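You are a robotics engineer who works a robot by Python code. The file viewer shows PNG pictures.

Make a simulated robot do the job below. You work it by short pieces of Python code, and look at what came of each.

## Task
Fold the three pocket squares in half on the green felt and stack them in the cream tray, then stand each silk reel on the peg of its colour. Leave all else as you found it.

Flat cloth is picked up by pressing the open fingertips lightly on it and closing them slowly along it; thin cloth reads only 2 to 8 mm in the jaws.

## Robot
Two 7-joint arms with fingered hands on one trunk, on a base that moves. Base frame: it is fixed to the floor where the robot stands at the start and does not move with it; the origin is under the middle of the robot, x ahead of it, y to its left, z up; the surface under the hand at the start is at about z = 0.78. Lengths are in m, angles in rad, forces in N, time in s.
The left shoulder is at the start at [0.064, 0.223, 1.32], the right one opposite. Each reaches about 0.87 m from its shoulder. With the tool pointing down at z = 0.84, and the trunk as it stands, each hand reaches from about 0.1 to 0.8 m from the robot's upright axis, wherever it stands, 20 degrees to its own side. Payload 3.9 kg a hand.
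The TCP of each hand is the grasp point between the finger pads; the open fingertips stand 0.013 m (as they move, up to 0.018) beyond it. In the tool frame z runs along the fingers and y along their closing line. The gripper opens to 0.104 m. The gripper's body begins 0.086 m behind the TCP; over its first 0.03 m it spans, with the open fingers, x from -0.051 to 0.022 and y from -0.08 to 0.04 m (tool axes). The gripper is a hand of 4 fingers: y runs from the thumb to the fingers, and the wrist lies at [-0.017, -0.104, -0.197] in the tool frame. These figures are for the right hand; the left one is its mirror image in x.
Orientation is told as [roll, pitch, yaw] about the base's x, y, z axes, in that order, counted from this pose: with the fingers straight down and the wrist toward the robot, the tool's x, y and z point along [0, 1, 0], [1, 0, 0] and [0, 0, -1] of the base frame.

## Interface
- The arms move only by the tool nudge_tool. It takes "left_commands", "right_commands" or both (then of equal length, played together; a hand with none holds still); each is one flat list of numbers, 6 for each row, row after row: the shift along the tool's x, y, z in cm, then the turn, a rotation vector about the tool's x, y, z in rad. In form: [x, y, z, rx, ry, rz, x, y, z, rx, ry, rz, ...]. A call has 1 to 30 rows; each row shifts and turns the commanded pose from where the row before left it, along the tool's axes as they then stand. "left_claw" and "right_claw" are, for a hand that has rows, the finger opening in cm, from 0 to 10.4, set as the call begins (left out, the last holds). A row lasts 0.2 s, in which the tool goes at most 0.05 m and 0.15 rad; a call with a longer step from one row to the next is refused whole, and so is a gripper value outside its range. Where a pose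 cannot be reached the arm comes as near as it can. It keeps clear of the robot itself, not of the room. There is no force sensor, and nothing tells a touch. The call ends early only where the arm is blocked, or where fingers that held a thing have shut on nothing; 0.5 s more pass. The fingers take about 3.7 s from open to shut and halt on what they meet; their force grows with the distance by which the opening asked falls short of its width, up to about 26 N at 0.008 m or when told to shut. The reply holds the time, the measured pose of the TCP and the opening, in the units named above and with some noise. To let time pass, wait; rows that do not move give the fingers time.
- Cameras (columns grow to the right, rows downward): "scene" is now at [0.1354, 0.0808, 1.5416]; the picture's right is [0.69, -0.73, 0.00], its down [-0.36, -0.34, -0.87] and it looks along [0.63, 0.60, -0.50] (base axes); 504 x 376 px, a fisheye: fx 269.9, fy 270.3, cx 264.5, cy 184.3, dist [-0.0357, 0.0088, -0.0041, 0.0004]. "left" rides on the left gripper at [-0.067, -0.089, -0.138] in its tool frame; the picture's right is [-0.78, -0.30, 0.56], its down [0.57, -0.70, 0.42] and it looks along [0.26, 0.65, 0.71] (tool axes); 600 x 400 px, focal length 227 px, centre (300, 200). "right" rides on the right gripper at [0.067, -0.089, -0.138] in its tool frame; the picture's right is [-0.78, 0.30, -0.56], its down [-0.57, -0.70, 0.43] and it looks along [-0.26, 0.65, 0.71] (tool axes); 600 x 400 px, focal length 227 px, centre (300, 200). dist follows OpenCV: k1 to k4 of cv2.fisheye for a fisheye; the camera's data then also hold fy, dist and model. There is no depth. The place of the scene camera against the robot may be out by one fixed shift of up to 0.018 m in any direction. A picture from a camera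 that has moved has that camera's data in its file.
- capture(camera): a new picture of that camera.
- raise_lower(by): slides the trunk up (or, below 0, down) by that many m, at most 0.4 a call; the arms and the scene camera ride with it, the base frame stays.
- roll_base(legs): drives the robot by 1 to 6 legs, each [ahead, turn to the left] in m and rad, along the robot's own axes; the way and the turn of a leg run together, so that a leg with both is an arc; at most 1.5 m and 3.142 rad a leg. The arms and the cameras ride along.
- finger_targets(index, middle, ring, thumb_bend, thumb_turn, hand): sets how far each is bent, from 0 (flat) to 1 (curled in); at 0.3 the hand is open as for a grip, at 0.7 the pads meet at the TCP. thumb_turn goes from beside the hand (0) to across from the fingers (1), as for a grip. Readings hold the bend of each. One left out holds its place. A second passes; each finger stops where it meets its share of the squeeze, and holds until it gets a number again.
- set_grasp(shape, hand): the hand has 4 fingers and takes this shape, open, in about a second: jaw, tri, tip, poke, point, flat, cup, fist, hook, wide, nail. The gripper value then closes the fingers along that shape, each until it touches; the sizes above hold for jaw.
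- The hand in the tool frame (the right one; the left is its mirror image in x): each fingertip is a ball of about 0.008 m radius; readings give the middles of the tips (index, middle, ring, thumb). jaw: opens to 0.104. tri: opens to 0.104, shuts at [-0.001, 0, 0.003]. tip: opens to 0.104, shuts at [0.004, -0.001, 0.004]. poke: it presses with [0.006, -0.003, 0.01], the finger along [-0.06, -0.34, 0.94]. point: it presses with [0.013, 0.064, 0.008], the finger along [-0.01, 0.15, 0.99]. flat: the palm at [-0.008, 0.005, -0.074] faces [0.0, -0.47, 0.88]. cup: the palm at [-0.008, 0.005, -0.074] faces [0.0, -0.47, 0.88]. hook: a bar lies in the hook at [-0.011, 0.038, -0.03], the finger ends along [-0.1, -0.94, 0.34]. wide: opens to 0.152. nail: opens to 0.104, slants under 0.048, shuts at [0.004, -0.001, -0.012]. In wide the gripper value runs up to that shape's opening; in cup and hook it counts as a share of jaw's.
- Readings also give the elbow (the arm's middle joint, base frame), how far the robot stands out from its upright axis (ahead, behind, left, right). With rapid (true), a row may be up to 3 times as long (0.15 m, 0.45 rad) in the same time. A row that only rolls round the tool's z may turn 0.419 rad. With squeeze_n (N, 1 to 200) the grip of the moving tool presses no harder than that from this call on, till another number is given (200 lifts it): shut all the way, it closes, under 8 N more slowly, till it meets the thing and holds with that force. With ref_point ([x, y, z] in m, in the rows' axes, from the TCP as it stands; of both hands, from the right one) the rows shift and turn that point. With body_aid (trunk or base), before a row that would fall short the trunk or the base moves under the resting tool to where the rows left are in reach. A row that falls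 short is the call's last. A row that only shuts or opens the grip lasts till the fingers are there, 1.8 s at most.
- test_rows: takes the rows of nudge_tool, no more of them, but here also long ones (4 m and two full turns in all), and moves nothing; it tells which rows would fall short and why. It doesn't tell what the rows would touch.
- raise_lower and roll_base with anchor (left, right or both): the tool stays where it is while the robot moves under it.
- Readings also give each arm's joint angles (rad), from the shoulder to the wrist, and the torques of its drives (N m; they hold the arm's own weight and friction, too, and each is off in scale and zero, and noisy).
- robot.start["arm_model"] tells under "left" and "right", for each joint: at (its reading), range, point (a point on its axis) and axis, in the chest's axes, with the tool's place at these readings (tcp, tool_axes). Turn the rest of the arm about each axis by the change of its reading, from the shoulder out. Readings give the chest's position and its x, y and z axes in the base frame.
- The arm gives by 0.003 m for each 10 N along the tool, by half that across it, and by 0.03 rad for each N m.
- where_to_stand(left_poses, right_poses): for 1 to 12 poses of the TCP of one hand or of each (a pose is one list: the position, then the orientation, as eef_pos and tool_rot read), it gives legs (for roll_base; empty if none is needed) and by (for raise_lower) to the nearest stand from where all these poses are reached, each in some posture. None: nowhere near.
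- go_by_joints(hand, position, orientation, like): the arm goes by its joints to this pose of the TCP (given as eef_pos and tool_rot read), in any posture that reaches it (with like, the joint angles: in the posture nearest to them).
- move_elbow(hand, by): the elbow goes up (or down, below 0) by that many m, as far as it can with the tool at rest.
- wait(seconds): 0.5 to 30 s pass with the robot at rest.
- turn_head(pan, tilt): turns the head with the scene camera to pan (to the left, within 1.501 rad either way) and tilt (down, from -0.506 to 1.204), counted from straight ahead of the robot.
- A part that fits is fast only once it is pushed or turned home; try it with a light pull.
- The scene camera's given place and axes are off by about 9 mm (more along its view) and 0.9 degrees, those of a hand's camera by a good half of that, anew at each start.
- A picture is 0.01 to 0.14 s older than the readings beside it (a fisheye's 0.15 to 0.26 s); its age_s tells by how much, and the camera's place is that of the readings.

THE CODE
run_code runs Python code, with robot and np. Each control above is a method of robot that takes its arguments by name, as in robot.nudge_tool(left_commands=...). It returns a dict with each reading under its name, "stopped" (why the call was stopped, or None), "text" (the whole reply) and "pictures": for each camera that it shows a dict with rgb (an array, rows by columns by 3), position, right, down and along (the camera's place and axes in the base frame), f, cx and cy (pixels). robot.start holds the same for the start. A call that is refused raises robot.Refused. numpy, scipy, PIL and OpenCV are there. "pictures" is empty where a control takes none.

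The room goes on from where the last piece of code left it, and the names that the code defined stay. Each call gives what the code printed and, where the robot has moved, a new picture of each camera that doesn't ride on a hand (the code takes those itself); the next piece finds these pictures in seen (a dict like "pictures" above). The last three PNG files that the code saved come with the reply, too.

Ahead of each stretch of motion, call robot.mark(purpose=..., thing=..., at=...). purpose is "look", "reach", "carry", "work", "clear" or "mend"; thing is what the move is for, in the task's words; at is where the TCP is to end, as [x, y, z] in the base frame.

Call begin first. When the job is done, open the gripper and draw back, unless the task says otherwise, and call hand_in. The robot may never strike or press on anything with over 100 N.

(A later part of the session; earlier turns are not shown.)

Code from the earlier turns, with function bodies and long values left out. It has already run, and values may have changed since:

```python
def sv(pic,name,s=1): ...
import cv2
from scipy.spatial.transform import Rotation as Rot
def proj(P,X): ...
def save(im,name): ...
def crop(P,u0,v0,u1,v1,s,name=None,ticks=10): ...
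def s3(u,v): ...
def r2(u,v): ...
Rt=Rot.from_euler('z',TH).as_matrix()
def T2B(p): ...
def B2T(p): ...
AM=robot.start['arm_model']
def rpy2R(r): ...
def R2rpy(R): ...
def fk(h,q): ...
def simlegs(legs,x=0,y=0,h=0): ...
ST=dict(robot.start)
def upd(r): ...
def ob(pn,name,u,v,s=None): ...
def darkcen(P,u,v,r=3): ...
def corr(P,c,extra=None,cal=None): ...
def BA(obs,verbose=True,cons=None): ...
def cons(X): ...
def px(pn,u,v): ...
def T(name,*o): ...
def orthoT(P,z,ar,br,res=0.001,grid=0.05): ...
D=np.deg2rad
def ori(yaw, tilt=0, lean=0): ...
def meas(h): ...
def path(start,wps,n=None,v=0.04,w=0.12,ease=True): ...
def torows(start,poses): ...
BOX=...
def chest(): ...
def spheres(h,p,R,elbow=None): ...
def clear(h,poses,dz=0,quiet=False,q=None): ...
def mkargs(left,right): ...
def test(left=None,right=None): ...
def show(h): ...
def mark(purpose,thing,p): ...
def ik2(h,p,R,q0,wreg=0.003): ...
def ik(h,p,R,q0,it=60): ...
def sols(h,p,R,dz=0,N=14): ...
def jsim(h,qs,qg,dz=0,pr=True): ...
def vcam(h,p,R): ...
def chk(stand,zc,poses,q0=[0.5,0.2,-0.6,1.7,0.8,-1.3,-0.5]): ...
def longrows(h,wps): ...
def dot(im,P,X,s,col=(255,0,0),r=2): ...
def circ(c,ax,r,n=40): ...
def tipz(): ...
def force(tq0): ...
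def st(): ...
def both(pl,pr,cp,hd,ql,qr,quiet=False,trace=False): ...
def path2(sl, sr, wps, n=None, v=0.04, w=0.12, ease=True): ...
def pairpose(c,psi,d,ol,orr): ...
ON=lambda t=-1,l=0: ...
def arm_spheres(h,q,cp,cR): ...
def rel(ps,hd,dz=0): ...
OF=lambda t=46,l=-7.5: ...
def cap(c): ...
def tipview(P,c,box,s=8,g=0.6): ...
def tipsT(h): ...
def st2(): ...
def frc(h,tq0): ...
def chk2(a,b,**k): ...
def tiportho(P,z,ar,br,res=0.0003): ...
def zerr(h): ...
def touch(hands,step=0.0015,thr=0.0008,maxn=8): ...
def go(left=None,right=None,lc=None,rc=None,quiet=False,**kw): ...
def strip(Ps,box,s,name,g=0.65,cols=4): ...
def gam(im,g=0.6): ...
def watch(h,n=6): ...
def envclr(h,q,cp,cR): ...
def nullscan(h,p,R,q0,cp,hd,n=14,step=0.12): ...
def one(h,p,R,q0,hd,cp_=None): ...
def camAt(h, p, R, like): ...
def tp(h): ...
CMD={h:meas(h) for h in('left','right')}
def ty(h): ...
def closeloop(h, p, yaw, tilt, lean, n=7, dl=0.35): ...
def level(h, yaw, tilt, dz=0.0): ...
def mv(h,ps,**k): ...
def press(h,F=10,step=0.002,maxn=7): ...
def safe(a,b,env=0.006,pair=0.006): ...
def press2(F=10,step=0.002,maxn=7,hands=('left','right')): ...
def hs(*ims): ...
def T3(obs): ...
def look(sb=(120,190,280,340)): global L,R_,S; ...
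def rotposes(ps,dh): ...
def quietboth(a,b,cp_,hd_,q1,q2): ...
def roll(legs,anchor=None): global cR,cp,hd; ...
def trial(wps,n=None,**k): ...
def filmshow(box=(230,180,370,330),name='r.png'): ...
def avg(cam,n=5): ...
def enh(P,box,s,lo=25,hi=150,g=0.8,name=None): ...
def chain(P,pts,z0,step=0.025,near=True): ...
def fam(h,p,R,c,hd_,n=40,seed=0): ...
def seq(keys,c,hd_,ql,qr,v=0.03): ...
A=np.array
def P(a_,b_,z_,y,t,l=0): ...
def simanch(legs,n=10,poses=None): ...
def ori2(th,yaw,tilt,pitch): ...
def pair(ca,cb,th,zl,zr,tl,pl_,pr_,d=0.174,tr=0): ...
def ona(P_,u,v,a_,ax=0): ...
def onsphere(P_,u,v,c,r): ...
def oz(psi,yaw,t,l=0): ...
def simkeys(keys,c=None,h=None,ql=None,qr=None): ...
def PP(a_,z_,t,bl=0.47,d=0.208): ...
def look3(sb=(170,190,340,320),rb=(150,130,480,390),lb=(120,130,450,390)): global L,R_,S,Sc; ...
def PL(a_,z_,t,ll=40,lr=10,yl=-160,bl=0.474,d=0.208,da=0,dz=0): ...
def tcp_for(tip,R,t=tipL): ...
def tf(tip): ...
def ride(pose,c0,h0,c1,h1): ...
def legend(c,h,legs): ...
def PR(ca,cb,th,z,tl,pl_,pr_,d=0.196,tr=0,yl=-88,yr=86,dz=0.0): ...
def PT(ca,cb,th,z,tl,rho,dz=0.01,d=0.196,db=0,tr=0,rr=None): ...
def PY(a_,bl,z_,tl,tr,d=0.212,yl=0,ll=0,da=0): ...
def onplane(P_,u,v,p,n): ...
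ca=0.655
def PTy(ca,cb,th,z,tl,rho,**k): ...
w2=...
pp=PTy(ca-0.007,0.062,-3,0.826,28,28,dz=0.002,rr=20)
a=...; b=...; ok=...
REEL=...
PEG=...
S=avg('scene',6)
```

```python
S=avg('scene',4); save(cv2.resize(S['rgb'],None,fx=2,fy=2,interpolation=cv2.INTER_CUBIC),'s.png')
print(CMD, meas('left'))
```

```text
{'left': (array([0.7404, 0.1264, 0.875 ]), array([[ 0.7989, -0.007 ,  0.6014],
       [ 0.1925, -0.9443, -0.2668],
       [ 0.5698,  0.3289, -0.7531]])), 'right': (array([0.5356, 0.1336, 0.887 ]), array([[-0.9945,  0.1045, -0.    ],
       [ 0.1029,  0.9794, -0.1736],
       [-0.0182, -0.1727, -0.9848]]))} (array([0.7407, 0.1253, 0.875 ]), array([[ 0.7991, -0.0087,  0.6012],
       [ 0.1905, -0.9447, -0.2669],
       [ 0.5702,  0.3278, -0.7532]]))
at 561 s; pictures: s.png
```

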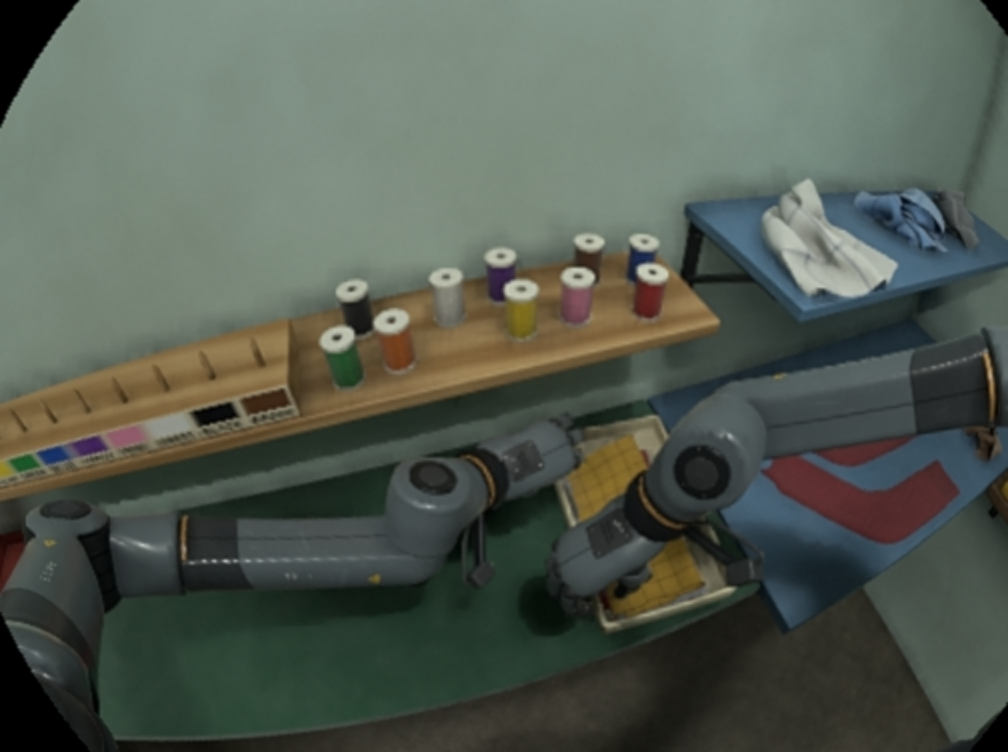

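```python
cp,cR=chest(); hd=np.degrees(np.arctan2(cR[1,0],cR[0,0])); print(cp,hd)
TILT=16
def G(a_,b_,z_,psi,t=None): return (A([a_,b_,z_]),oz(psi,-90,TILT if t is None else t))
PSI={'green':60,'orange':60,'yellow':10,'pink':10,'red':10,'white':0,'black':0,'purple':0,'brown':0,'blue':0}
order=['green','orange','yellow','pink','red','white','black','purple','brown','blue']
def simL(poses,c,h,q):
    cR_=Rot.from_euler('z',D(h)).as_matrix(); lo,hi=np.array(AM['left']['range']).T
    ps=path(poses[0],poses[1:],v=0.04,w=0.12,ease=False); worst=[0,9,None,9,0,9,None]
    for p,R in ps:
        q,e=ik('left',cR_.T@(p-c),cR_.T@R,q); mg=np.minimum(q-lo,hi-q)
        worst[0]=max(worst[0],e)
        if mg.min()<worst[1]: worst[1]=mg.min(); worst[2]=mg.argmin()+1
        Pj=fk('left',q)[2]; d=np.linalg.norm(Pj[5]-Pj[1]); worst[3]=min(worst[3],d); worst[4]=max(worst[4],d)
        for cc,r,n in arm_spheres('left',q,c,cR_):
            for bn,(l,u) in BOX.items():
                dd=np.linalg.norm(np.maximum(0,np.maximum(np.array(l)-cc,cc-np.array(u))))-r
                if dd<worst[5]: worst[5]=dd; worst[6]=(n,bn)
    return q,[round(float(x),3) if isinstance(x,float) else x for x in worst]
def cycle(c,h,psip=70,verbose=True):
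    c=A(c,float); q=A(ST['left_joint angles']); cur=G(0.60,0.33,1.15,30)
    cR_=Rot.from_euler('z',D(h)).as_matrix()
    q,e=ik('left',cR_.T@(cur[0]-c),cR_.T@cur[1],q,it=200)
    for n in order:
        r=REEL[n]; pg=PEG[n]
        q1,w1=simL([cur,G(*r,1.17,PSI[n]),G(*r,1.103,PSI[n])],c,h,q)
        q,w2=simL([G(*r,1.103,PSI[n]),G(*r,1.215,PSI[n]),G(*pg,1.215,psip),G(*pg,1.145,psip)],c,h,q1)
        cur=G(*pg,1.20,psip)
        if verbose: print(n,q1.round(2),w1,'\n      ',q.round(2),w2)
for c,h in (([cp[0],cp[1],1.40],hd),([0.186,0.316,1.36],-8)):
    print('stand',c,h); cycle(c,h)
```

```text
[0.2162 0.3089 1.2184] -18.836872309552664
stand [np.float64(0.21619771813529917), np.float64(0.30885238654264874), 1.4] -18.836872309552664
green [-1.12  2.54  0.69  2.26  0.53 -0.85  1.73] [0.093, 0.03, np.int64(2), 0.282, 0.355, 0.051, ('ring', 'rack')] 
       [-0.62  0.81  0.6   2.27  0.82 -1.19 -0.09] [0.019, 0.03, np.int64(2), 0.308, 0.365, 0.051, ('index', 'rack')]
orange [ 0.38  0.67 -0.77  2.16  0.12 -1.59  0.71] [0.006, 0.03, np.int64(4), 0.285, 0.363, 0.051, ('index', 'shelf')] 
       [-0.4   0.66  0.82  2.01  0.91 -1.36 -0.51] [0.001, 0.03, np.int64(4), 0.285, 0.431, 0.051, ('index', 'rack')]
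yellow [ 0.59  0.6  -0.78  1.96  0.62 -1.19 -0.06] [0.005, 0.03, np.int64(4), 0.295, 0.434, 0.051, ('index', 'shelf')] 
       [-0.51  0.71  0.71  2.15  0.88 -1.28 -0.31] [0.005, 0.03, np.int64(4), 0.307, 0.425, 0.051, ('index', 'rack')]
pink [ 0.76  0.5  -0.91  1.79  0.62 -1.14  0.03] [0.005, 0.03, np.int64(4), 0.293, 0.472, 0.051, ('index', 'shelf')] 
       [-0.08  0.1   0.27  2.41  0.06 -1.67 -0.32] [0.003, 0.03, np.int64(4), 0.285, 0.463, 0.051, ('index', 'rack')]
red [ 0.69  0.06 -0.71  1.52  0.36 -1.26 -0.17] [0.0, 0.046, np.int64(4), 0.28, 0.516, 0.051, ('index', 'shelf')] 
       [-0.45  0.77  0.87  1.85  1.04 -1.29 -0.6 ] [0.004, 0.03, np.int64(4), 0.298, 0.508, 0.051, ('index', 'rack')]
white [ 0.53  0.71 -0.6   1.92  0.94 -1.15 -0.46] [0.0, 0.108, np.int64(4), 0.329, 0.452, 0.024, ('ring', 'wall')] 
       [-0.08  0.14  0.07  2.41 -0.04 -1.67 -0.17] [0.003, 0.03, np.int64(4), 0.279, 0.442, 0.025, ('ring', 'wall')]
black [ 0.28  0.49 -0.16  1.96  0.89 -1.45 -0.82] [0.0, 0.091, np.int64(4), 0.292, 0.442, 0.01, ('ring', 'wall')] 
       [-0.07  0.38 -0.14  2.41 -0.01 -1.68  0.15] [0.002, 0.03, np.int64(4), 0.282, 0.431, 0.012, ('ring', 'wall')]
purple [ 0.59  0.37 -0.5   1.7   0.75 -1.29 -0.58] [0.0, 0.113, np.int64(4), 0.3, 0.495, 0.005, ('ring', 'wall')] 
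       [-0.49  0.8   0.34  2.42  0.56 -1.32  0.17] [0.0, 0.037, np.int64(4), 0.307, 0.487, 0.007, ('ring', 'wall')]
brown [ 0.97  0.44 -0.95  1.45  0.94 -0.98 -0.3 ] [0.002, 0.03, np.int64(4), 0.299, 0.546, 0.004, ('ring', 'wall')] 
       [ 0.09  0.81 -0.41  2.41  0.19 -1.67  0.64] [0.001, 0.03, np.int64(4), 0.292, 0.538, 0.006, ('ring', 'wall')]
blue [ 1.06  0.28 -0.99  1.28  0.91 -0.95 -0.25] [0.0, 0.11, np.int64(4), 0.312, 0.572, 0.021, ('ring', 'wall')] 
       [-0.59  0.83  0.48  2.36  0.7  -1.22  0.07] [0.0, 0.034, np.int64(4), 0.312, 0.564, 0.022, ('ring', 'wall')]
stand [0.186, 0.316, 1.36] -8
green [ 0.34  0.07 -0.49  1.98 -0.14 -1.63  0.09] [0.0, 0.137, np.int64(6), 0.298, 0.395, 0.042, ('ring', 'rack')] 
       [ 0.26  0.27  0.49  2.09  0.31 -1.75 -0.57] [0.0, 0.034, np.int64(6), 0.344, 0.391, 0.051, ('index', 'rack')]
orange [ 0.76  0.57 -0.93  1.97  0.33 -1.56  0.72] [0.0, 0.147, np.int64(6), 0.346, 0.42, 0.051, ('index', 'shelf')] 
       [ 0.43  2.15 -0.94  1.98  1.62 -0.31  0.02] [0.0, 0.153, np.int64(4), 0.345, 0.447, 0.051, ('index', 'rack')]
yellow [ 1.08  0.56 -1.11  1.73  0.92 -1.    0.02] [0.0, 0.164, np.int64(4), 0.35, 0.492, 0.051, ('index', 'shelf')] 
       [ 0.33  2.17 -0.86  2.1   1.26 -0.3   0.43] [0.0, 0.19, np.int64(4), 0.36, 0.487, 0.051, ('index', 'rack')]
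pink [ 1.16  0.38 -1.14  1.53  0.91 -0.99  0.03] [0.0, 0.168, np.int64(4), 0.35, 0.531, 0.051, ('index', 'shelf')] 
       [ 0.26  1.53 -0.44  2.34  0.77 -1.13  0.75] [0.0, 0.151, np.int64(4), 0.344, 0.526, 0.051, ('index', 'rack')]
red [ 1.3   0.17 -1.23  1.28  0.94 -0.92  0.09] [0.0, 0.146, np.int64(4), 0.341, 0.571, 0.051, ('index', 'shelf')] 
       [ 0.6   2.09 -1.09  1.82  1.93 -0.38 -0.37] [0.0, 0.168, np.int64(4), 0.354, 0.567, 0.051, ('index', 'rack')]
white [ 1.07  0.71 -1.04  1.67  1.26 -0.94 -0.43] [0.0, 0.258, np.int64(4), 0.378, 0.512, 0.024, ('ring', 'wall')] 
       [ 0.61  1.48 -0.79  2.36  0.72 -1.21  0.89] [0.0, 0.129, np.int64(4), 0.337, 0.506, 0.025, ('ring', 'wall')]
black [ 0.97  0.92 -0.95  1.75  1.41 -0.94 -0.61] [0.0, 0.184, np.int64(4), 0.351, 0.496, 0.01, ('ring', 'wall')] 
       [ 0.76  1.31 -0.92  2.33  0.67 -1.35  0.95] [0.0, 0.155, np.int64(4), 0.342, 0.49, 0.012, ('ring', 'wall')]
purple [ 1.2   0.52 -1.11  1.43  1.28 -0.91 -0.44] [0.0, 0.232, np.int64(4), 0.361, 0.554, 0.005, ('ring', 'wall')] 
       [ 0.48  1.9  -0.8   2.33  0.86 -0.77  0.84] [0.0, 0.154, np.int64(4), 0.348, 0.55, 0.007, ('ring', 'wall')]
brown [ 1.33  0.17 -1.11  1.02  1.28 -0.89 -0.49] [0.0, 0.154, np.int64(4), 0.347, 0.609, 0.004, ('ring', 'wall')] 
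       [ 0.92  1.17 -1.06  2.28  0.65 -1.44  1.03] [0.0, 0.207, np.int64(4), 0.354, 0.604, 0.006, ('ring', 'wall')]
blue [ 1.47 -0.04 -1.18  0.72  1.39 -0.82 -0.53] [0.0, 0.292, np.int64(4), 0.376, 0.633, 0.021, ('ring', 'wall')] 
       [ 0.7   2.02 -1.09  2.29  0.91 -0.6   0.76] [0.0, 0.172, np.int64(4), 0.356, 0.629, 0.022, ('ring', 'wall')]
at 561 s; pictures: none, as the robot has not moved
```

```python
PSI.update(blue=15,red=15,pink=15,yellow=15)
def reachtab(c,h):
    cR_=Rot.from_euler('z',D(h)).as_matrix(); out=[]
    for nm,ps in (('blue',G(*REEL['blue'],1.103,PSI['blue'])),('brown',G(*REEL['brown'],1.103,0)),('green',G(*REEL['green'],1.12,60)),('pegW',G(*PEG['white'],1.15,70)),('pegWhi',G(*PEG['white'],1.21,70)),('pegR',G(*PEG['red'],1.15,70))):
        q,e=ik('left',cR_.T@(ps[0]-c),cR_.T@ps[1],A([0.8,0.9,-0.9,1.8,0.8,-1.1,0.2]),it=150); Pj=fk('left',q)[2]
        out.append((nm,round(float(np.linalg.norm(Pj[5]-Pj[1])),3),round(float(q[3]),2),round(float(e),3)))
    return out
for leg in ([-0.03,0.19],[-0.02,0.15],[-0.05,0.0],[-0.06,0.0],[-0.04,0.08],[-0.09,-0.15]):
    for z in (1.30,1.38):
        c,h=legend([cp[0],cp[1],z],hd,[leg]); print(leg,z,c.round(3),round(h,1),reachtab(c,h))
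```

```text
[-0.03, 0.19] 1.3 [0.187 0.316 1.3  ] -8.0 [('blue', 0.618, 0.89, 0.0), ('brown', 0.603, 1.07, 0.0), ('green', 0.38, 2.18, 0.0), ('pegW', 0.34, 2.37, 0.0), ('pegWhi', 0.35, 2.35, 0.0), ('pegR', 0.482, 1.79, 0.0)]
[-0.03, 0.19] 1.38 [0.187 0.316 1.38 ] -8.0 [('blue', 0.626, 0.78, 0.0), ('brown', 0.611, 0.99, 0.0), ('green', 0.388, 2.12, 0.0), ('pegW', 0.342, 2.33, 0.0), ('pegWhi', 0.339, 2.37, 0.0), ('pegR', 0.484, 1.79, 0.0)]
[-0.02, 0.15] 1.3 [0.197 0.314 1.3  ] -10.2 [('blue', 0.601, 1.05, 0.0), ('brown', 0.585, 1.21, 0.0), ('green', 0.361, 2.25, 0.0), ('pegW', 0.325, 2.43, 0.0), ('pegWhi', 0.335, 2.41, 0.0), ('pegR', 0.473, 1.82, 0.0)]
[-0.02, 0.15] 1.38 [0.197 0.314 1.38 ] -10.2 [('blue', 0.61, 0.96, 0.0), ('brown', 0.593, 1.14, 0.0), ('green', 0.37, 2.18, 0.0), ('pegW', 0.326, 2.39, 0.0), ('pegWhi', 0.323, 2.43, 0.0), ('pegR', 0.483, 1.8, 0.0)]
[-0.05, 0.0] 1.3 [0.169 0.325 1.3  ] -18.8 [('blue', 0.594, 1.11, 0.0), ('brown', 0.579, 1.26, 0.0), ('green', 0.358, 2.27, 0.0), ('pegW', 0.334, 2.4, 0.0), ('pegWhi', 0.344, 2.38, 0.0), ('pegR', 0.478, 1.8, 0.0)]
[-0.05, 0.0] 1.38 [0.169 0.325 1.38 ] -18.8 [('blue', 0.603, 1.03, 0.0), ('brown', 0.587, 1.19, 0.0), ('green', 0.367, 2.21, 0.0), ('pegW', 0.33, 2.39, 0.0), ('pegWhi', 0.332, 2.4, 0.0), ('pegR', 0.483, 1.78, 0.0)]
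[-0.06, 0.0] 1.3 [0.159 0.328 1.3  ] -18.8 [('blue', 0.603, 1.04, 0.0), ('brown', 0.588, 1.19, 0.0), ('green', 0.367, 2.24, 0.0), ('pegW', 0.341, 2.38, 0.0), ('pegWhi', 0.352, 2.35, 0.0), ('pegR', 0.482, 1.78, 0.0)]
[-0.06, 0.0] 1.38 [0.159 0.328 1.38 ] -18.8 [('blue', 0.611, 0.95, 0.0), ('brown', 0.596, 1.12, 0.0), ('green', 0.376, 2.17, 0.0), ('pegW', 0.338, 2.36, 0.0), ('pegWhi', 0.339, 2.38, 0.0), ('pegR', 0.488, 1.76, 0.0)]
[-0.04, 0.08] 1.3 [0.178 0.32  1.3  ] -14.3 [('blue', 0.603, 1.04, 0.0), ('brown', 0.587, 1.2, 0.0), ('green', 0.365, 2.24, 0.0), ('pegW', 0.332, 2.41, 0.0), ('pegWhi', 0.343, 2.38, 0.0), ('pegR', 0.478, 1.8, 0.0)]
[-0.04, 0.08] 1.38 [0.178 0.32  1.38 ] -14.3 [('blue', 0.611, 0.95, 0.0), ('brown', 0.596, 1.13, 0.0), ('green', 0.374, 2.17, 0.0), ('pegW', 0.332, 2.37, 0.0), ('pegWhi', 0.33, 2.41, 0.0), ('pegR', 0.486, 1.78, 0.0)]
[-0.09, -0.15] 1.3 [0.134 0.344 1.3  ] -27.4 [('blue', 0.598, 1.08, 0.0), ('brown', 0.584, 1.22, 0.0), ('green', 0.366, 2.25, 0.0), ('pegW', 0.346, 2.35, 0.0), ('pegWhi', 0.355, 2.33, 0.0), ('pegR', 0.489, 1.76, 0.0)]
[-0.09, -0.15] 1.38 [0.134 0.344 1.38 ] -27.4 [('blue', 0.606, 1.0, 0.0), ('brown', 0.592, 1.16, 0.0), ('green', 0.374, 2.19, 0.0), ('pegW', 0.339, 2.35, 0.0), ('pegWhi', 0.345, 2.35, 0.0), ('pegR', 0.49, 1.73, 0.0)]
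at 561 s; pictures: none, as the robot has not moved
```

```python
c1,h1=legend(cp,hd,[[-0.06,0]])
L0=ride(CMD['left'],cp,hd,c1,h1); R0=ride(CMD['right'],cp,hd,c1,h1)
for park in (P(0.34,-0.07,0.86,40,5),P(0.36,-0.05,0.86,55,5),P(0.33,-0.10,0.84,20,10)):
    keys=[(L0,R0),(G(0.625,0.15,0.93,0,28),(A([0.41,0.04,0.885]),ori(70,3,5))),(G(0.61,0.16,1.05,20),park)]
    print('park',park[0]); ql,qr=simkeys(keys,c1,h1)
c2=c1+A([0,0,0.11])
keys=[(G(0.61,0.16,1.16,20),(park[0]+A([0,0,0.11]),park[1])),(G(0.70,0.29,1.19,55),(park[0]+A([0,0,0.11]),park[1])),(G(*REEL['green'],1.165,60),(park[0]+A([0,0,0.11]),park[1]))]
simkeys(keys,c2,h1,ql,qr)
```

```text
park [ 0.34 -0.07  0.86]
[0.625 0.15  0.93 ] [0.41  0.04  0.885] (0.072, 4, 'left', 'kn', 'shelf') 0.048 0.0 (0.26, 7, 'right', 4) 0.286 0.41 
     [ 1.27  0.95 -1.67  2.2   0.36 -0.83  0.65] [ 1.15  1.74 -1.82  2.25 -1.1   0.5   1.78]
[0.61 0.16 1.05] [ 0.34 -0.07  0.86] (0.054, 5, 'left', 'ring', 'shelf') 0.117 0.0002 (0.15, 8, 'left', 4) 0.285 0.364 
     [ 1.48  1.04 -1.43  2.36  0.89 -1.1   0.86] [ 0.88  2.11 -2.02  2.36  0.09  0.27  0.59]
park [ 0.36 -0.05  0.86]
[0.625 0.15  0.93 ] [0.41  0.04  0.885] (0.072, 4, 'left', 'kn', 'shelf') 0.048 0.0 (0.26, 7, 'right', 4) 0.286 0.41 
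     [ 1.27  0.95 -1.67  2.2   0.36 -0.83  0.65] [ 1.15  1.74 -1.82  2.25 -1.1   0.5   1.78]
[0.61 0.16 1.05] [ 0.36 -0.05  0.86] (0.054, 5, 'left', 'ring', 'shelf') 0.117 0.0 (0.15, 7, 'left', 4) 0.286 0.364 
     [ 1.48  1.04 -1.43  2.36  0.89 -1.1   0.86] [ 0.85  2.   -1.87  2.24 -0.32  0.4   0.9 ]
park [ 0.33 -0.1   0.84]
[0.625 0.15  0.93 ] [0.41  0.04  0.885] (0.072, 4, 'left', 'kn', 'shelf') 0.048 0.0 (0.26, 7, 'right', 4) 0.286 0.41 
     [ 1.27  0.95 -1.67  2.2   0.36 -0.83  0.65] [ 1.15  1.74 -1.82  2.25 -1.1   0.5   1.78]
[0.61 0.16 1.05] [ 0.33 -0.1   0.84] (0.054, 7, 'left', 'ring', 'shelf') 0.117 0.0023 (0.03, 7, 'right', 4) 0.283 0.364 
     [ 1.48  1.04 -1.43  2.36  0.89 -1.1   0.86] [ 0.95  2.13 -2.11  2.47  1.37  0.24 -0.45]
[0.7  0.29 1.19] [ 0.33 -0.1   0.95] (0.12, 9, 'left', 'kn', 'wall') 0.346 0.0 (0.03, 5, 'right', 4) 0.32 0.343 
     [ 1.41  1.34 -1.33  2.39  0.96 -1.35  1.11] [ 0.67  2.11 -1.83  2.48  1.46  0.29 -0.48]
[0.746 0.323 1.165] [ 0.33 -0.1   0.95] (0.074, 5, 'left', 'kn', 'wall') 0.456 0.0 (0.03, 0, 'right', 4) 0.32 0.361 
     [ 1.34  1.38 -1.35  2.29  0.9  -1.28  1.08] [ 0.66  2.11 -1.81  2.48  1.46  0.29 -0.48]
at 561 s; pictures: none, as the robot has not moved
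```

```python
for park in (P(0.43,0.0,0.86,72,6),P(0.42,-0.05,0.85,65,8),P(0.44,-0.04,0.86,60,0)):
    keys=[(L0,R0),(G(0.63,0.15,0.93,0,28),(A([0.445,0.06,0.88]),ori(76,3,6))),(G(0.615,0.15,1.05,15),park)]
    print('park',park[0]); ql,qr=simkeys(keys,c1,h1)
```

```text
park [0.43 0.   0.86]
[0.63 0.15 0.93] [0.445 0.06  0.88 ] (0.07, 4, 'left', 'kn', 'shelf') 0.048 0.0 (0.32, 6, 'left', 4) 0.314 0.41 
     [ 1.28  0.95 -1.67  2.19  0.37 -0.82  0.64] [ 1.22  1.55 -1.81  2.15 -1.14  0.56  1.86]
[0.615 0.15  1.05 ] [0.43 0.   0.86] (0.05, 5, 'left', 'ring', 'shelf') 0.084 0.0 (0.19, 6, 'left', 4) 0.314 0.367 
     [ 1.52  1.04 -1.46  2.32  0.93 -1.01  0.77] [ 0.96  1.71 -1.74  2.09 -0.71  0.53  1.27]
park [ 0.42 -0.05  0.85]
[0.63 0.15 0.93] [0.445 0.06  0.88 ] (0.07, 4, 'left', 'kn', 'shelf') 0.048 0.0 (0.32, 6, 'left', 4) 0.314 0.41 
     [ 1.28  0.95 -1.67  2.19  0.37 -0.82  0.64] [ 1.22  1.55 -1.81  2.15 -1.14  0.56  1.86]
[0.615 0.15  1.05 ] [ 0.42 -0.05  0.85] (0.05, 5, 'left', 'ring', 'shelf') 0.084 0.0 (0.19, 6, 'left', 4) 0.314 0.367 
     [ 1.52  1.04 -1.46  2.32  0.93 -1.01  0.77] [ 0.85  1.79 -1.72  2.06 -0.45  0.49  1.  ]
park [ 0.44 -0.04  0.86]
[0.63 0.15 0.93] [0.445 0.06  0.88 ] (0.07, 4, 'left', 'kn', 'shelf') 0.048 0.0 (0.32, 6, 'left', 4) 0.314 0.41 
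     [ 1.28  0.95 -1.67  2.19  0.37 -0.82  0.64] [ 1.22  1.55 -1.81  2.15 -1.14  0.56  1.86]
[0.615 0.15  1.05 ] [ 0.44 -0.04  0.86] (0.05, 5, 'left', 'ring', 'shelf') 0.084 0.0 (0.19, 6, 'left', 4) 0.314 0.369 
     [ 1.52  1.04 -1.46  2.32  0.93 -1.01  0.77] [ 1.    1.71 -1.75  1.99 -0.67  0.55  1.45]
at 561 s; pictures: none, as the robot has not moved
```

```python
park=P(0.43,0.0,0.86,72,6)
mark('clear','pocket squares in the cream tray',A([0.615,0.15,1.05]))
roll([[-0.06,0.0]])
a,b,ok=trial([(G(0.63,0.15,0.93,0,28),(A([0.445,0.06,0.88]),ori(76,3,6))),(G(0.615,0.15,1.05,15),park)])
print(len(a))
if ok:
    go(a,b,lc=4.8); print(ST['left_joint angles'],ST['right_joint angles'],ST['left_elbow'])
```

```text
chest [0.1611 0.3279 1.2184] hd -18.8 {'left': array([0.6854, 0.1452, 0.8736]), 'right': array([0.4804, 0.1525, 0.8859])}
{'env': (0.052, 7, 'left', 'ring', 'shelf'), 'pair': (0.052, 0, 'cam', 'kn'), 'ik': (0.0, 8, 'right'), 'marg': (0.19, 7, 'left', 4), 'swmin': (0.312, 3, 'right'), 'swmax': (0.404, 0, 'left')} 
   ql [ 1.5   1.04 -1.44  2.33  0.93 -1.02  0.76] qr [ 0.98  1.71 -1.75  2.09 -0.71  0.52  1.26]
True reach ok
9
left t 565.3 pos [0.6127 0.1503 1.0512] err [-0.0023  0.0003  0.0012] rot [ 0.002 -0.001  0.001] w 0.0456 tq [13.09, 2.87, 6.91, -0.97, -1.31, 0.32, 0.13]
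right t 565.3 pos [ 0.4286 -0.001   0.8606] err [-0.0014 -0.001   0.0006] rot [-0.003 -0.004  0.001] w 0.0212 tq [8.72, 6.39, 5.95, 0.97, 0.8, 0.12, -0.12]
[1.504, 1.038, -1.44, 2.325, 0.937, -1.026, 0.759] [0.981, 1.716, -1.763, 2.094, -0.695, 0.518, 1.248] [0.4228, 0.7191, 1.2771]
at 565 s; pictures: scene
```

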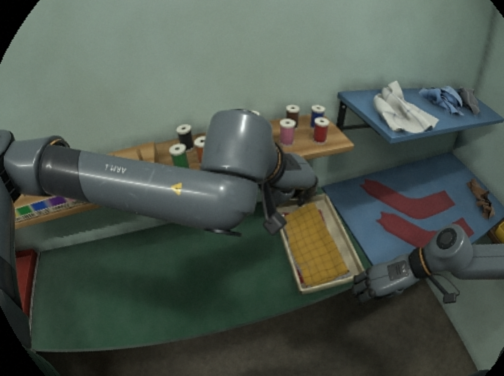

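```python
mark('reach','green silk reel',A([*REEL['green'],1.103]))
r=upd(robot.raise_lower(by=0.11))
for h in('left','right'): CMD[h]=meas(h)
cp,cR=chest(); print(cp,CMD['left'][0],CMD['right'][0])
r=upd(robot.set_grasp(shape='tri',hand='left')); print(ST['left_fingertips'],ST['left_bend'],ST['left_grip_width'])
r=upd(robot.turn_head(pan=0.45,tilt=0.75))
L1=avg('left',4); sv(L1,'l.png',2)
```

```text
[0.1599 0.3277 1.33  ] [0.6143 0.1498 1.16  ] [ 0.4293 -0.0006  0.9701]
[[-0.0108, 0.057, 0.0036], [0.0115, 0.059, 0.0044], [0.0304, -0.0084, -0.0489], [0.0008, -0.0609, 0.0009]] [0.33, 0.3, 0.92, 0.34, 0.98] 0.0972
at 570 s; pictures: scene, l.png
```

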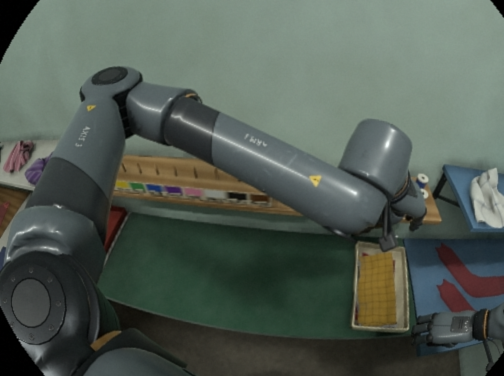

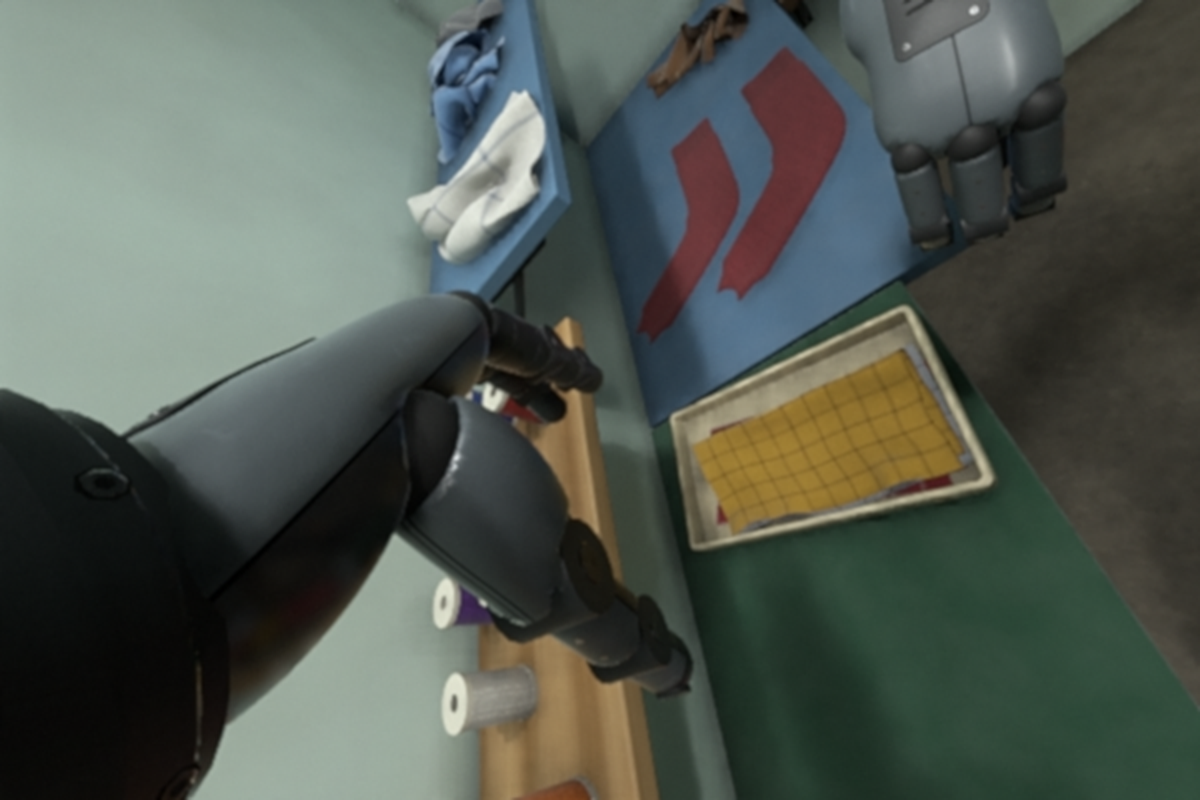

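```python
def hold(): return CMD['right']
def tr(ws,**k):
    ps=path(CMD['left'],ws,**k); ok=safe(ps,None,env=0.003); t=robot.test_rows(**mkargs(ps,None))['text']
    if not t.startswith('every'): print(t[:300])
    return ps,ok and t.startswith('every')
PSI['green']=72
ps,ok=tr([G(0.68,0.24,1.175,45),G(0.742,0.318,1.168,70),G(*REEL['green'],1.155,72)])
print(len(ps),ok)
if ok:
    mv('left',ps,c=5.2); print(meas('left')[0],ST['left_joint angles'],ST['left_grip_width'],ST['left_fingertips'])
    H1=avg('left',5); sv(H1,'l.png',2)
```

```text
{'env': (0.074, 10, 'left', 'kn', 'wall'), 'pair': (0.203, 0, 'index', 'kn'), 'ik': (0.0, 10, 'right'), 'marg': (0.15, 3, 'left', 4), 'swmin': (0.342, 3, 'left'), 'swmax': (0.37, 10, 'left')} 
   ql [ 1.4   1.3  -1.43  2.26  0.88 -1.42  1.3 ] qr [ 1.    1.71 -1.78  2.09 -0.69  0.51  1.25]
11 True
[0.7452 0.3239 1.156 ] [1.429, 1.309, -1.464, 2.265, 0.885, -1.401, 1.311] 0.0512 [[-0.0099, 0.033, 0.0045], [0.0107, 0.0348, 0.0036], [0.0302, -0.0071, -0.0543], [-0.0001, -0.0345, 0.0025]]
at 574 s; pictures: scene, l.png
```

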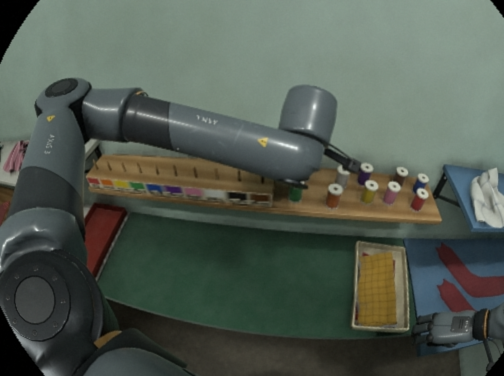

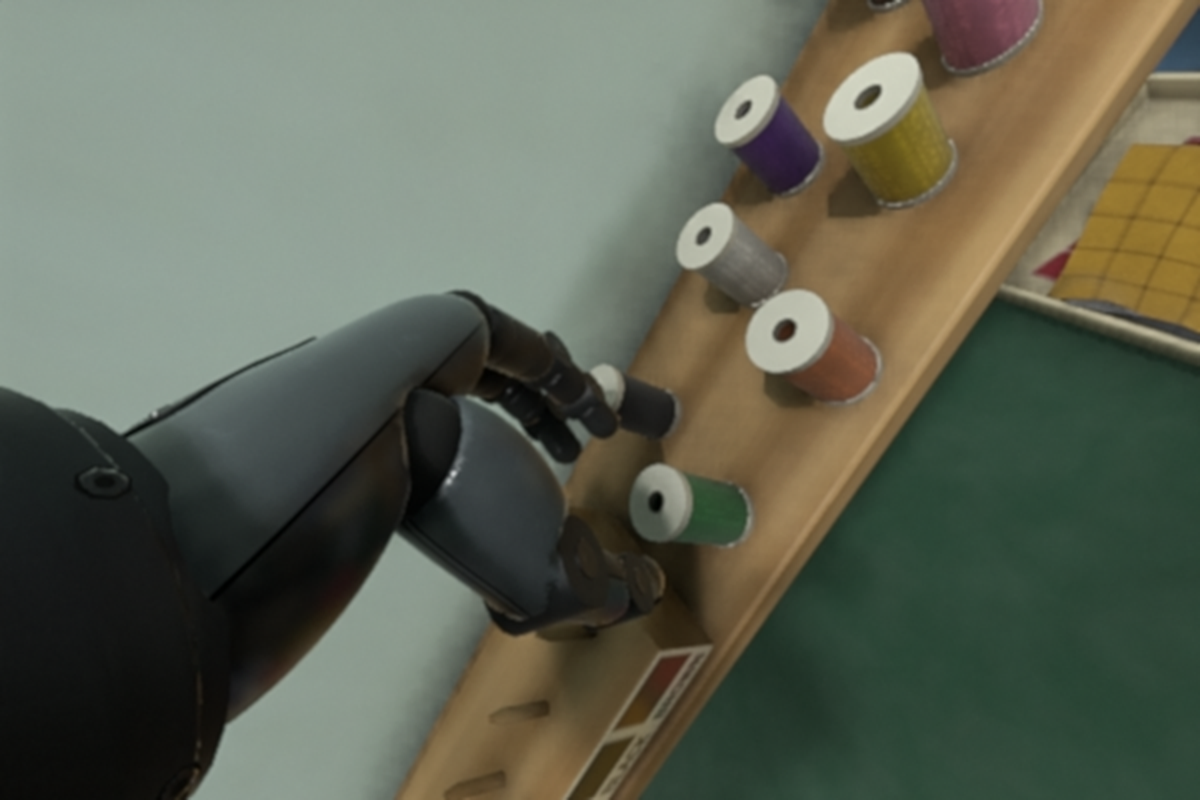

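```python
from scipy.optimize import least_squares
from scipy.ndimage import map_coordinates, gaussian_filter
def circ(c,r,n=None,k=48):
    n=A([0,0,1.]) if n is None else n/np.linalg.norm(n); e1=np.cross([0,1.,0],n); e1/=np.linalg.norm(e1); e2=np.cross(n,e1)
    t=np.linspace(0,2*np.pi,k,endpoint=False); return A(c)+r*(np.cos(t)[:,None]*e1+np.sin(t)[:,None]*e2)
def pj(P_,X): X=np.atleast_2d(X); return proj(P_,X@Rt.T)
print(T2B(A([0.7,0.3,1.])),A([0.7,0.3,1.])@Rt.T)
def view(P_,box,s,curves=(),pts=(),name='v.png',g=0.75,lo=0,hi=230,off=0.5):
    im=enh(P_,box,s,lo,hi,g); u0,v0=box[:2]
    for X,col in curves:
        uv=pj(P_,X)
        for u,v in uv: cv2.circle(im,(int(round((u-u0+off)*s*4)),int(round((v-v0+off)*s*4))),3,col,-1,cv2.LINE_AA,2)
    for X,col in pts:
        for u,v in pj(P_,X): cv2.drawMarker(im,(int(round((u-u0+off)*s)),int(round((v-v0+off)*s))),col,cv2.MARKER_CROSS,9,1)
    if name: save(im,name)
    return im
def ball(P_,c,r=0.008):
    o=B2T(P_['position']); return circ(c,r,c-o,32)
def reelcurves(top,n=A([0,0,1.]),col=(255,0,0)):
    return [(circ(top,0.017,n),col),(circ(top,0.0045,n,16),col),(circ(top-0.054*n,0.017,n),col)]
cs=[]
for k in REEL: cs+=reelcurves(A([*REEL[k],1.12]))
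for t in tipsT('left')[[0,1,3]]: cs.append((ball(H1,t),(0,255,255)))
view(H1,(250,130,460,330),6,cs)
view(H1,(330,10,500,160),6,cs,name='v2.png');
```

```text
[0.6017 0.4669 1.    ] [0.6017 0.4669 1.    ]
at 574 s; pictures: v.png, v2.png
```

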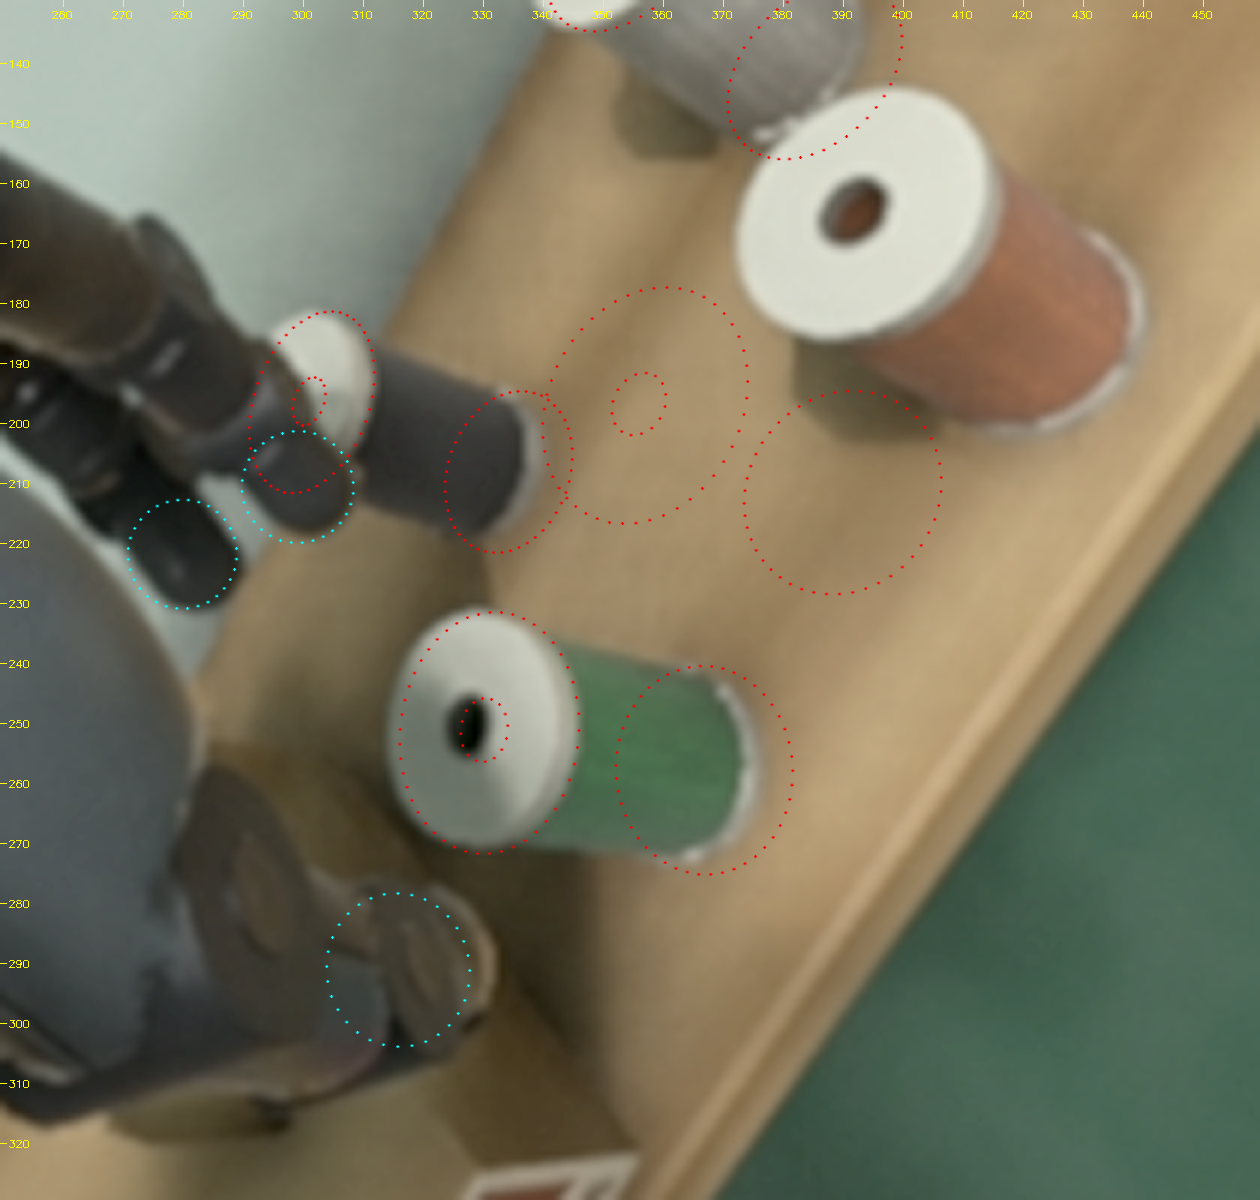

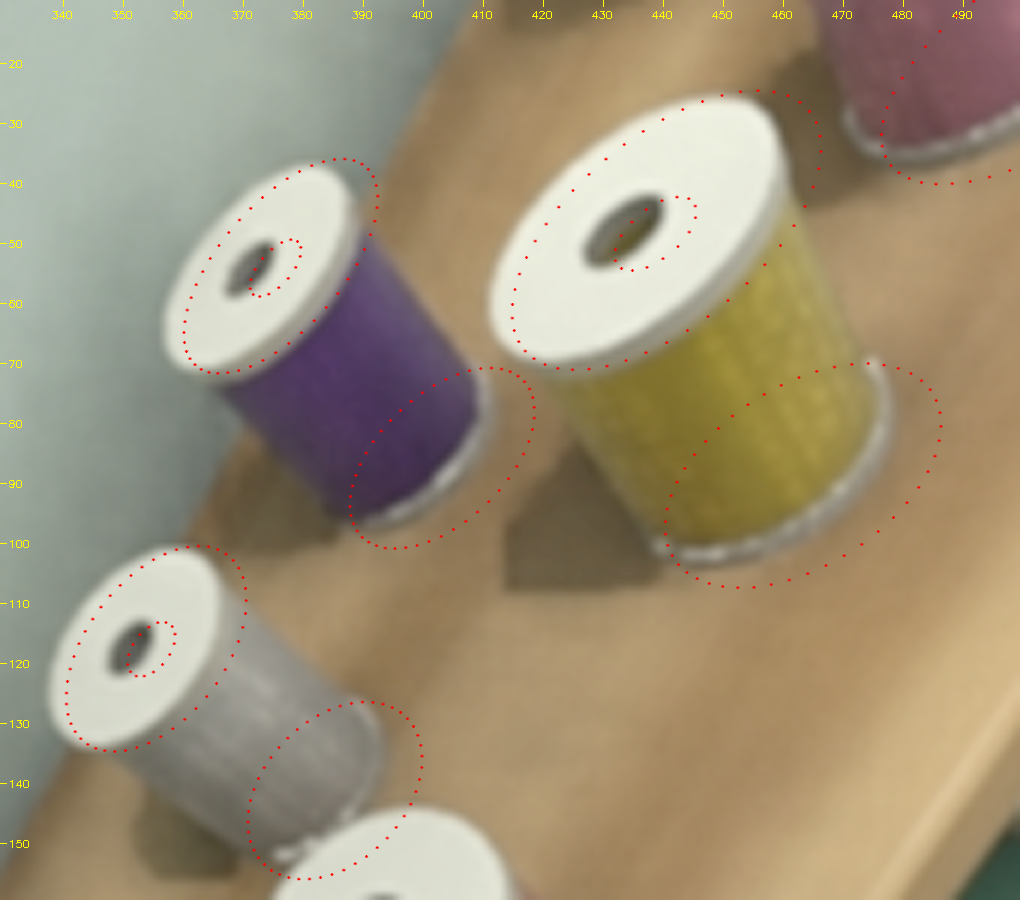

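```python
print('orange now (hand cam)',ona(H1,392,164.5,1.12,2),' green',ona(H1,327.5,250.5,1.12,2))
S2=avg('scene',4)
cs=[]
for k in REEL: cs+=[(circ(A([*REEL[k],1.12]),0.017,k=24),(255,0,0))]
view(corr(S,'S'),(140,100,350,210),5,cs,name='v.png')
view(corr(S2,'S'),(260,130,450,230),5,cs,name='v2.png')
view(L1,(190,270,330,400),6,cs,name='v3.png');
```

```text
orange now (hand cam) [0.7395 0.2366 1.12  ]  green [0.7487 0.3245 1.12  ]
at 574 s; pictures: v.png, v2.png, v3.png
```

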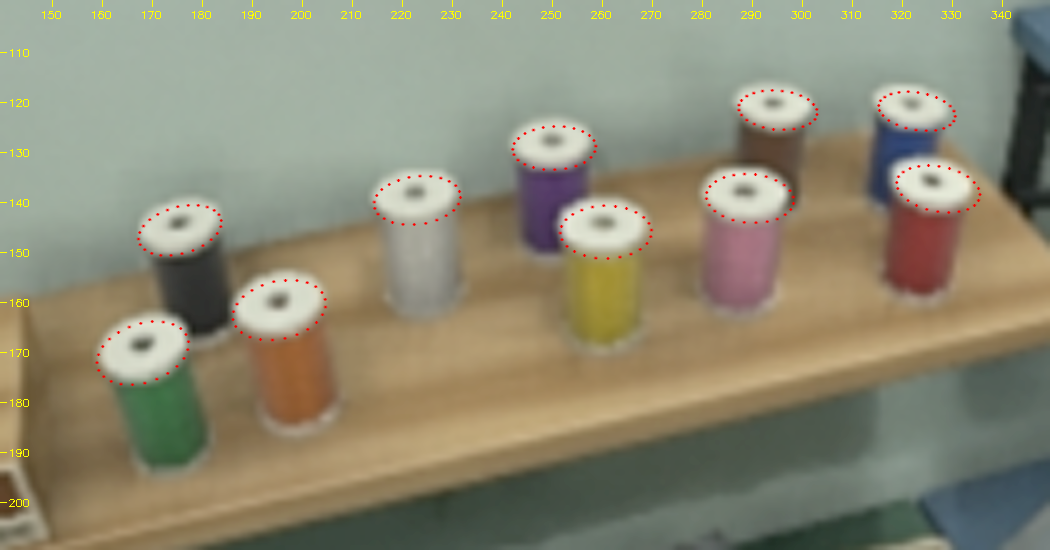

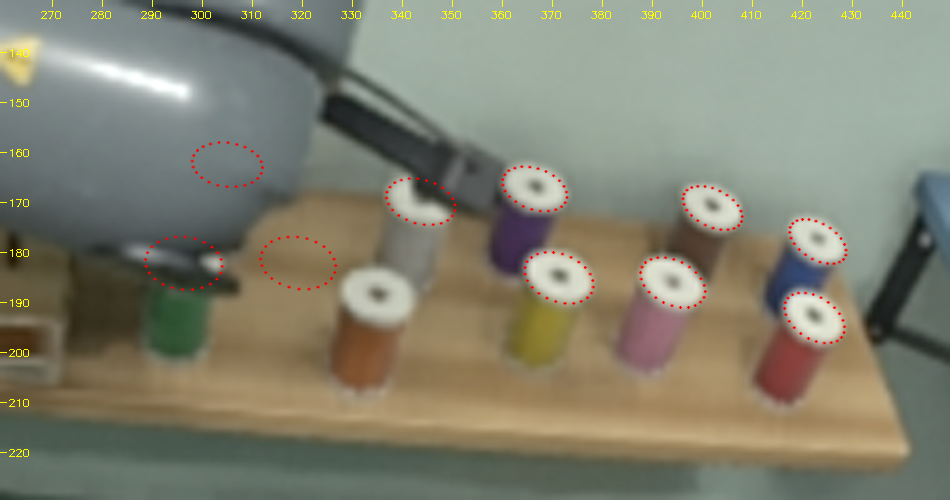

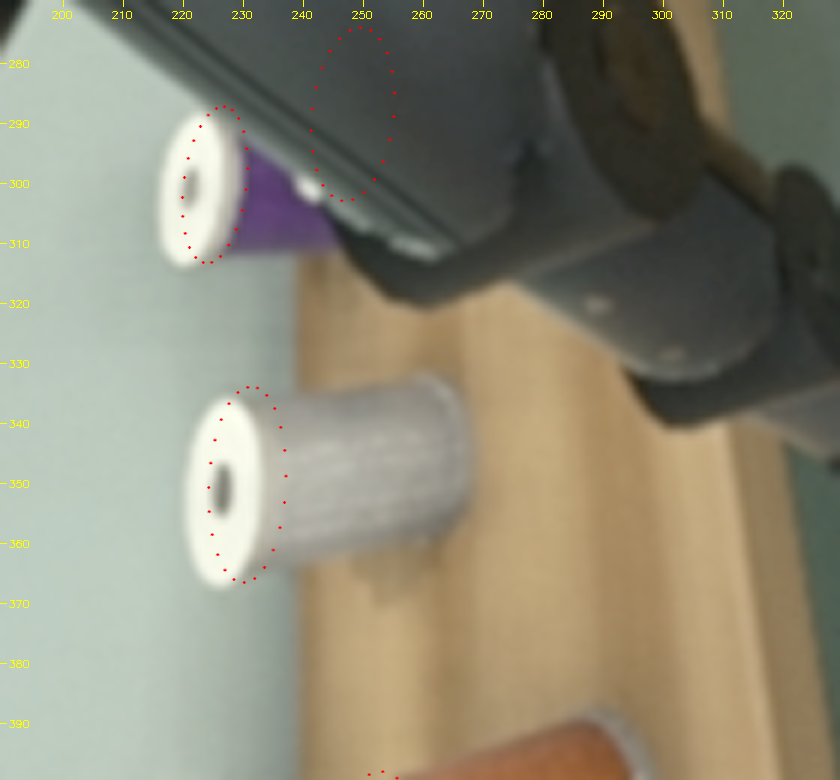

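```python
cs=reelcurves(A([0.753,0.272,1.12]),col=(255,0,0))+reelcurves(A([0.7395,0.2366,1.12]),col=(0,255,255))+reelcurves(A([*REEL['white'],1.12]),col=(255,0,0))
Lb=dict(L1); Lb['rgb']=np.vstack([L1['rgb'],np.zeros((80,600,3),np.uint8)])
view(Lb,(190,320,340,480),5,cs,name='v3.png')
# closest approach of fingertips to the old orange place along the last swing
d=[]
for p,R in ps:
    for t in ([-0.0108,0.057,0.0036],[0.0115,0.059,0.0044],[0.0008,-0.0609,0.0009],[0,-0.035,0.003],[0.01,0.035,0.004]):
        x=p+R@A(t); d.append((round(np.hypot(x[0]-0.753,x[1]-0.272),3),round(x[2]-0.008-1.12,3)))
print(sorted(d)[:5])
```

```text
[(np.float64(0.007), np.float64(0.044)), (np.float64(0.022), np.float64(0.044)), (np.float64(0.023), np.float64(0.039)), (np.float64(0.025), np.float64(0.045)), (np.float64(0.028), np.float64(0.036))]
at 574 s; pictures: v3.png
```

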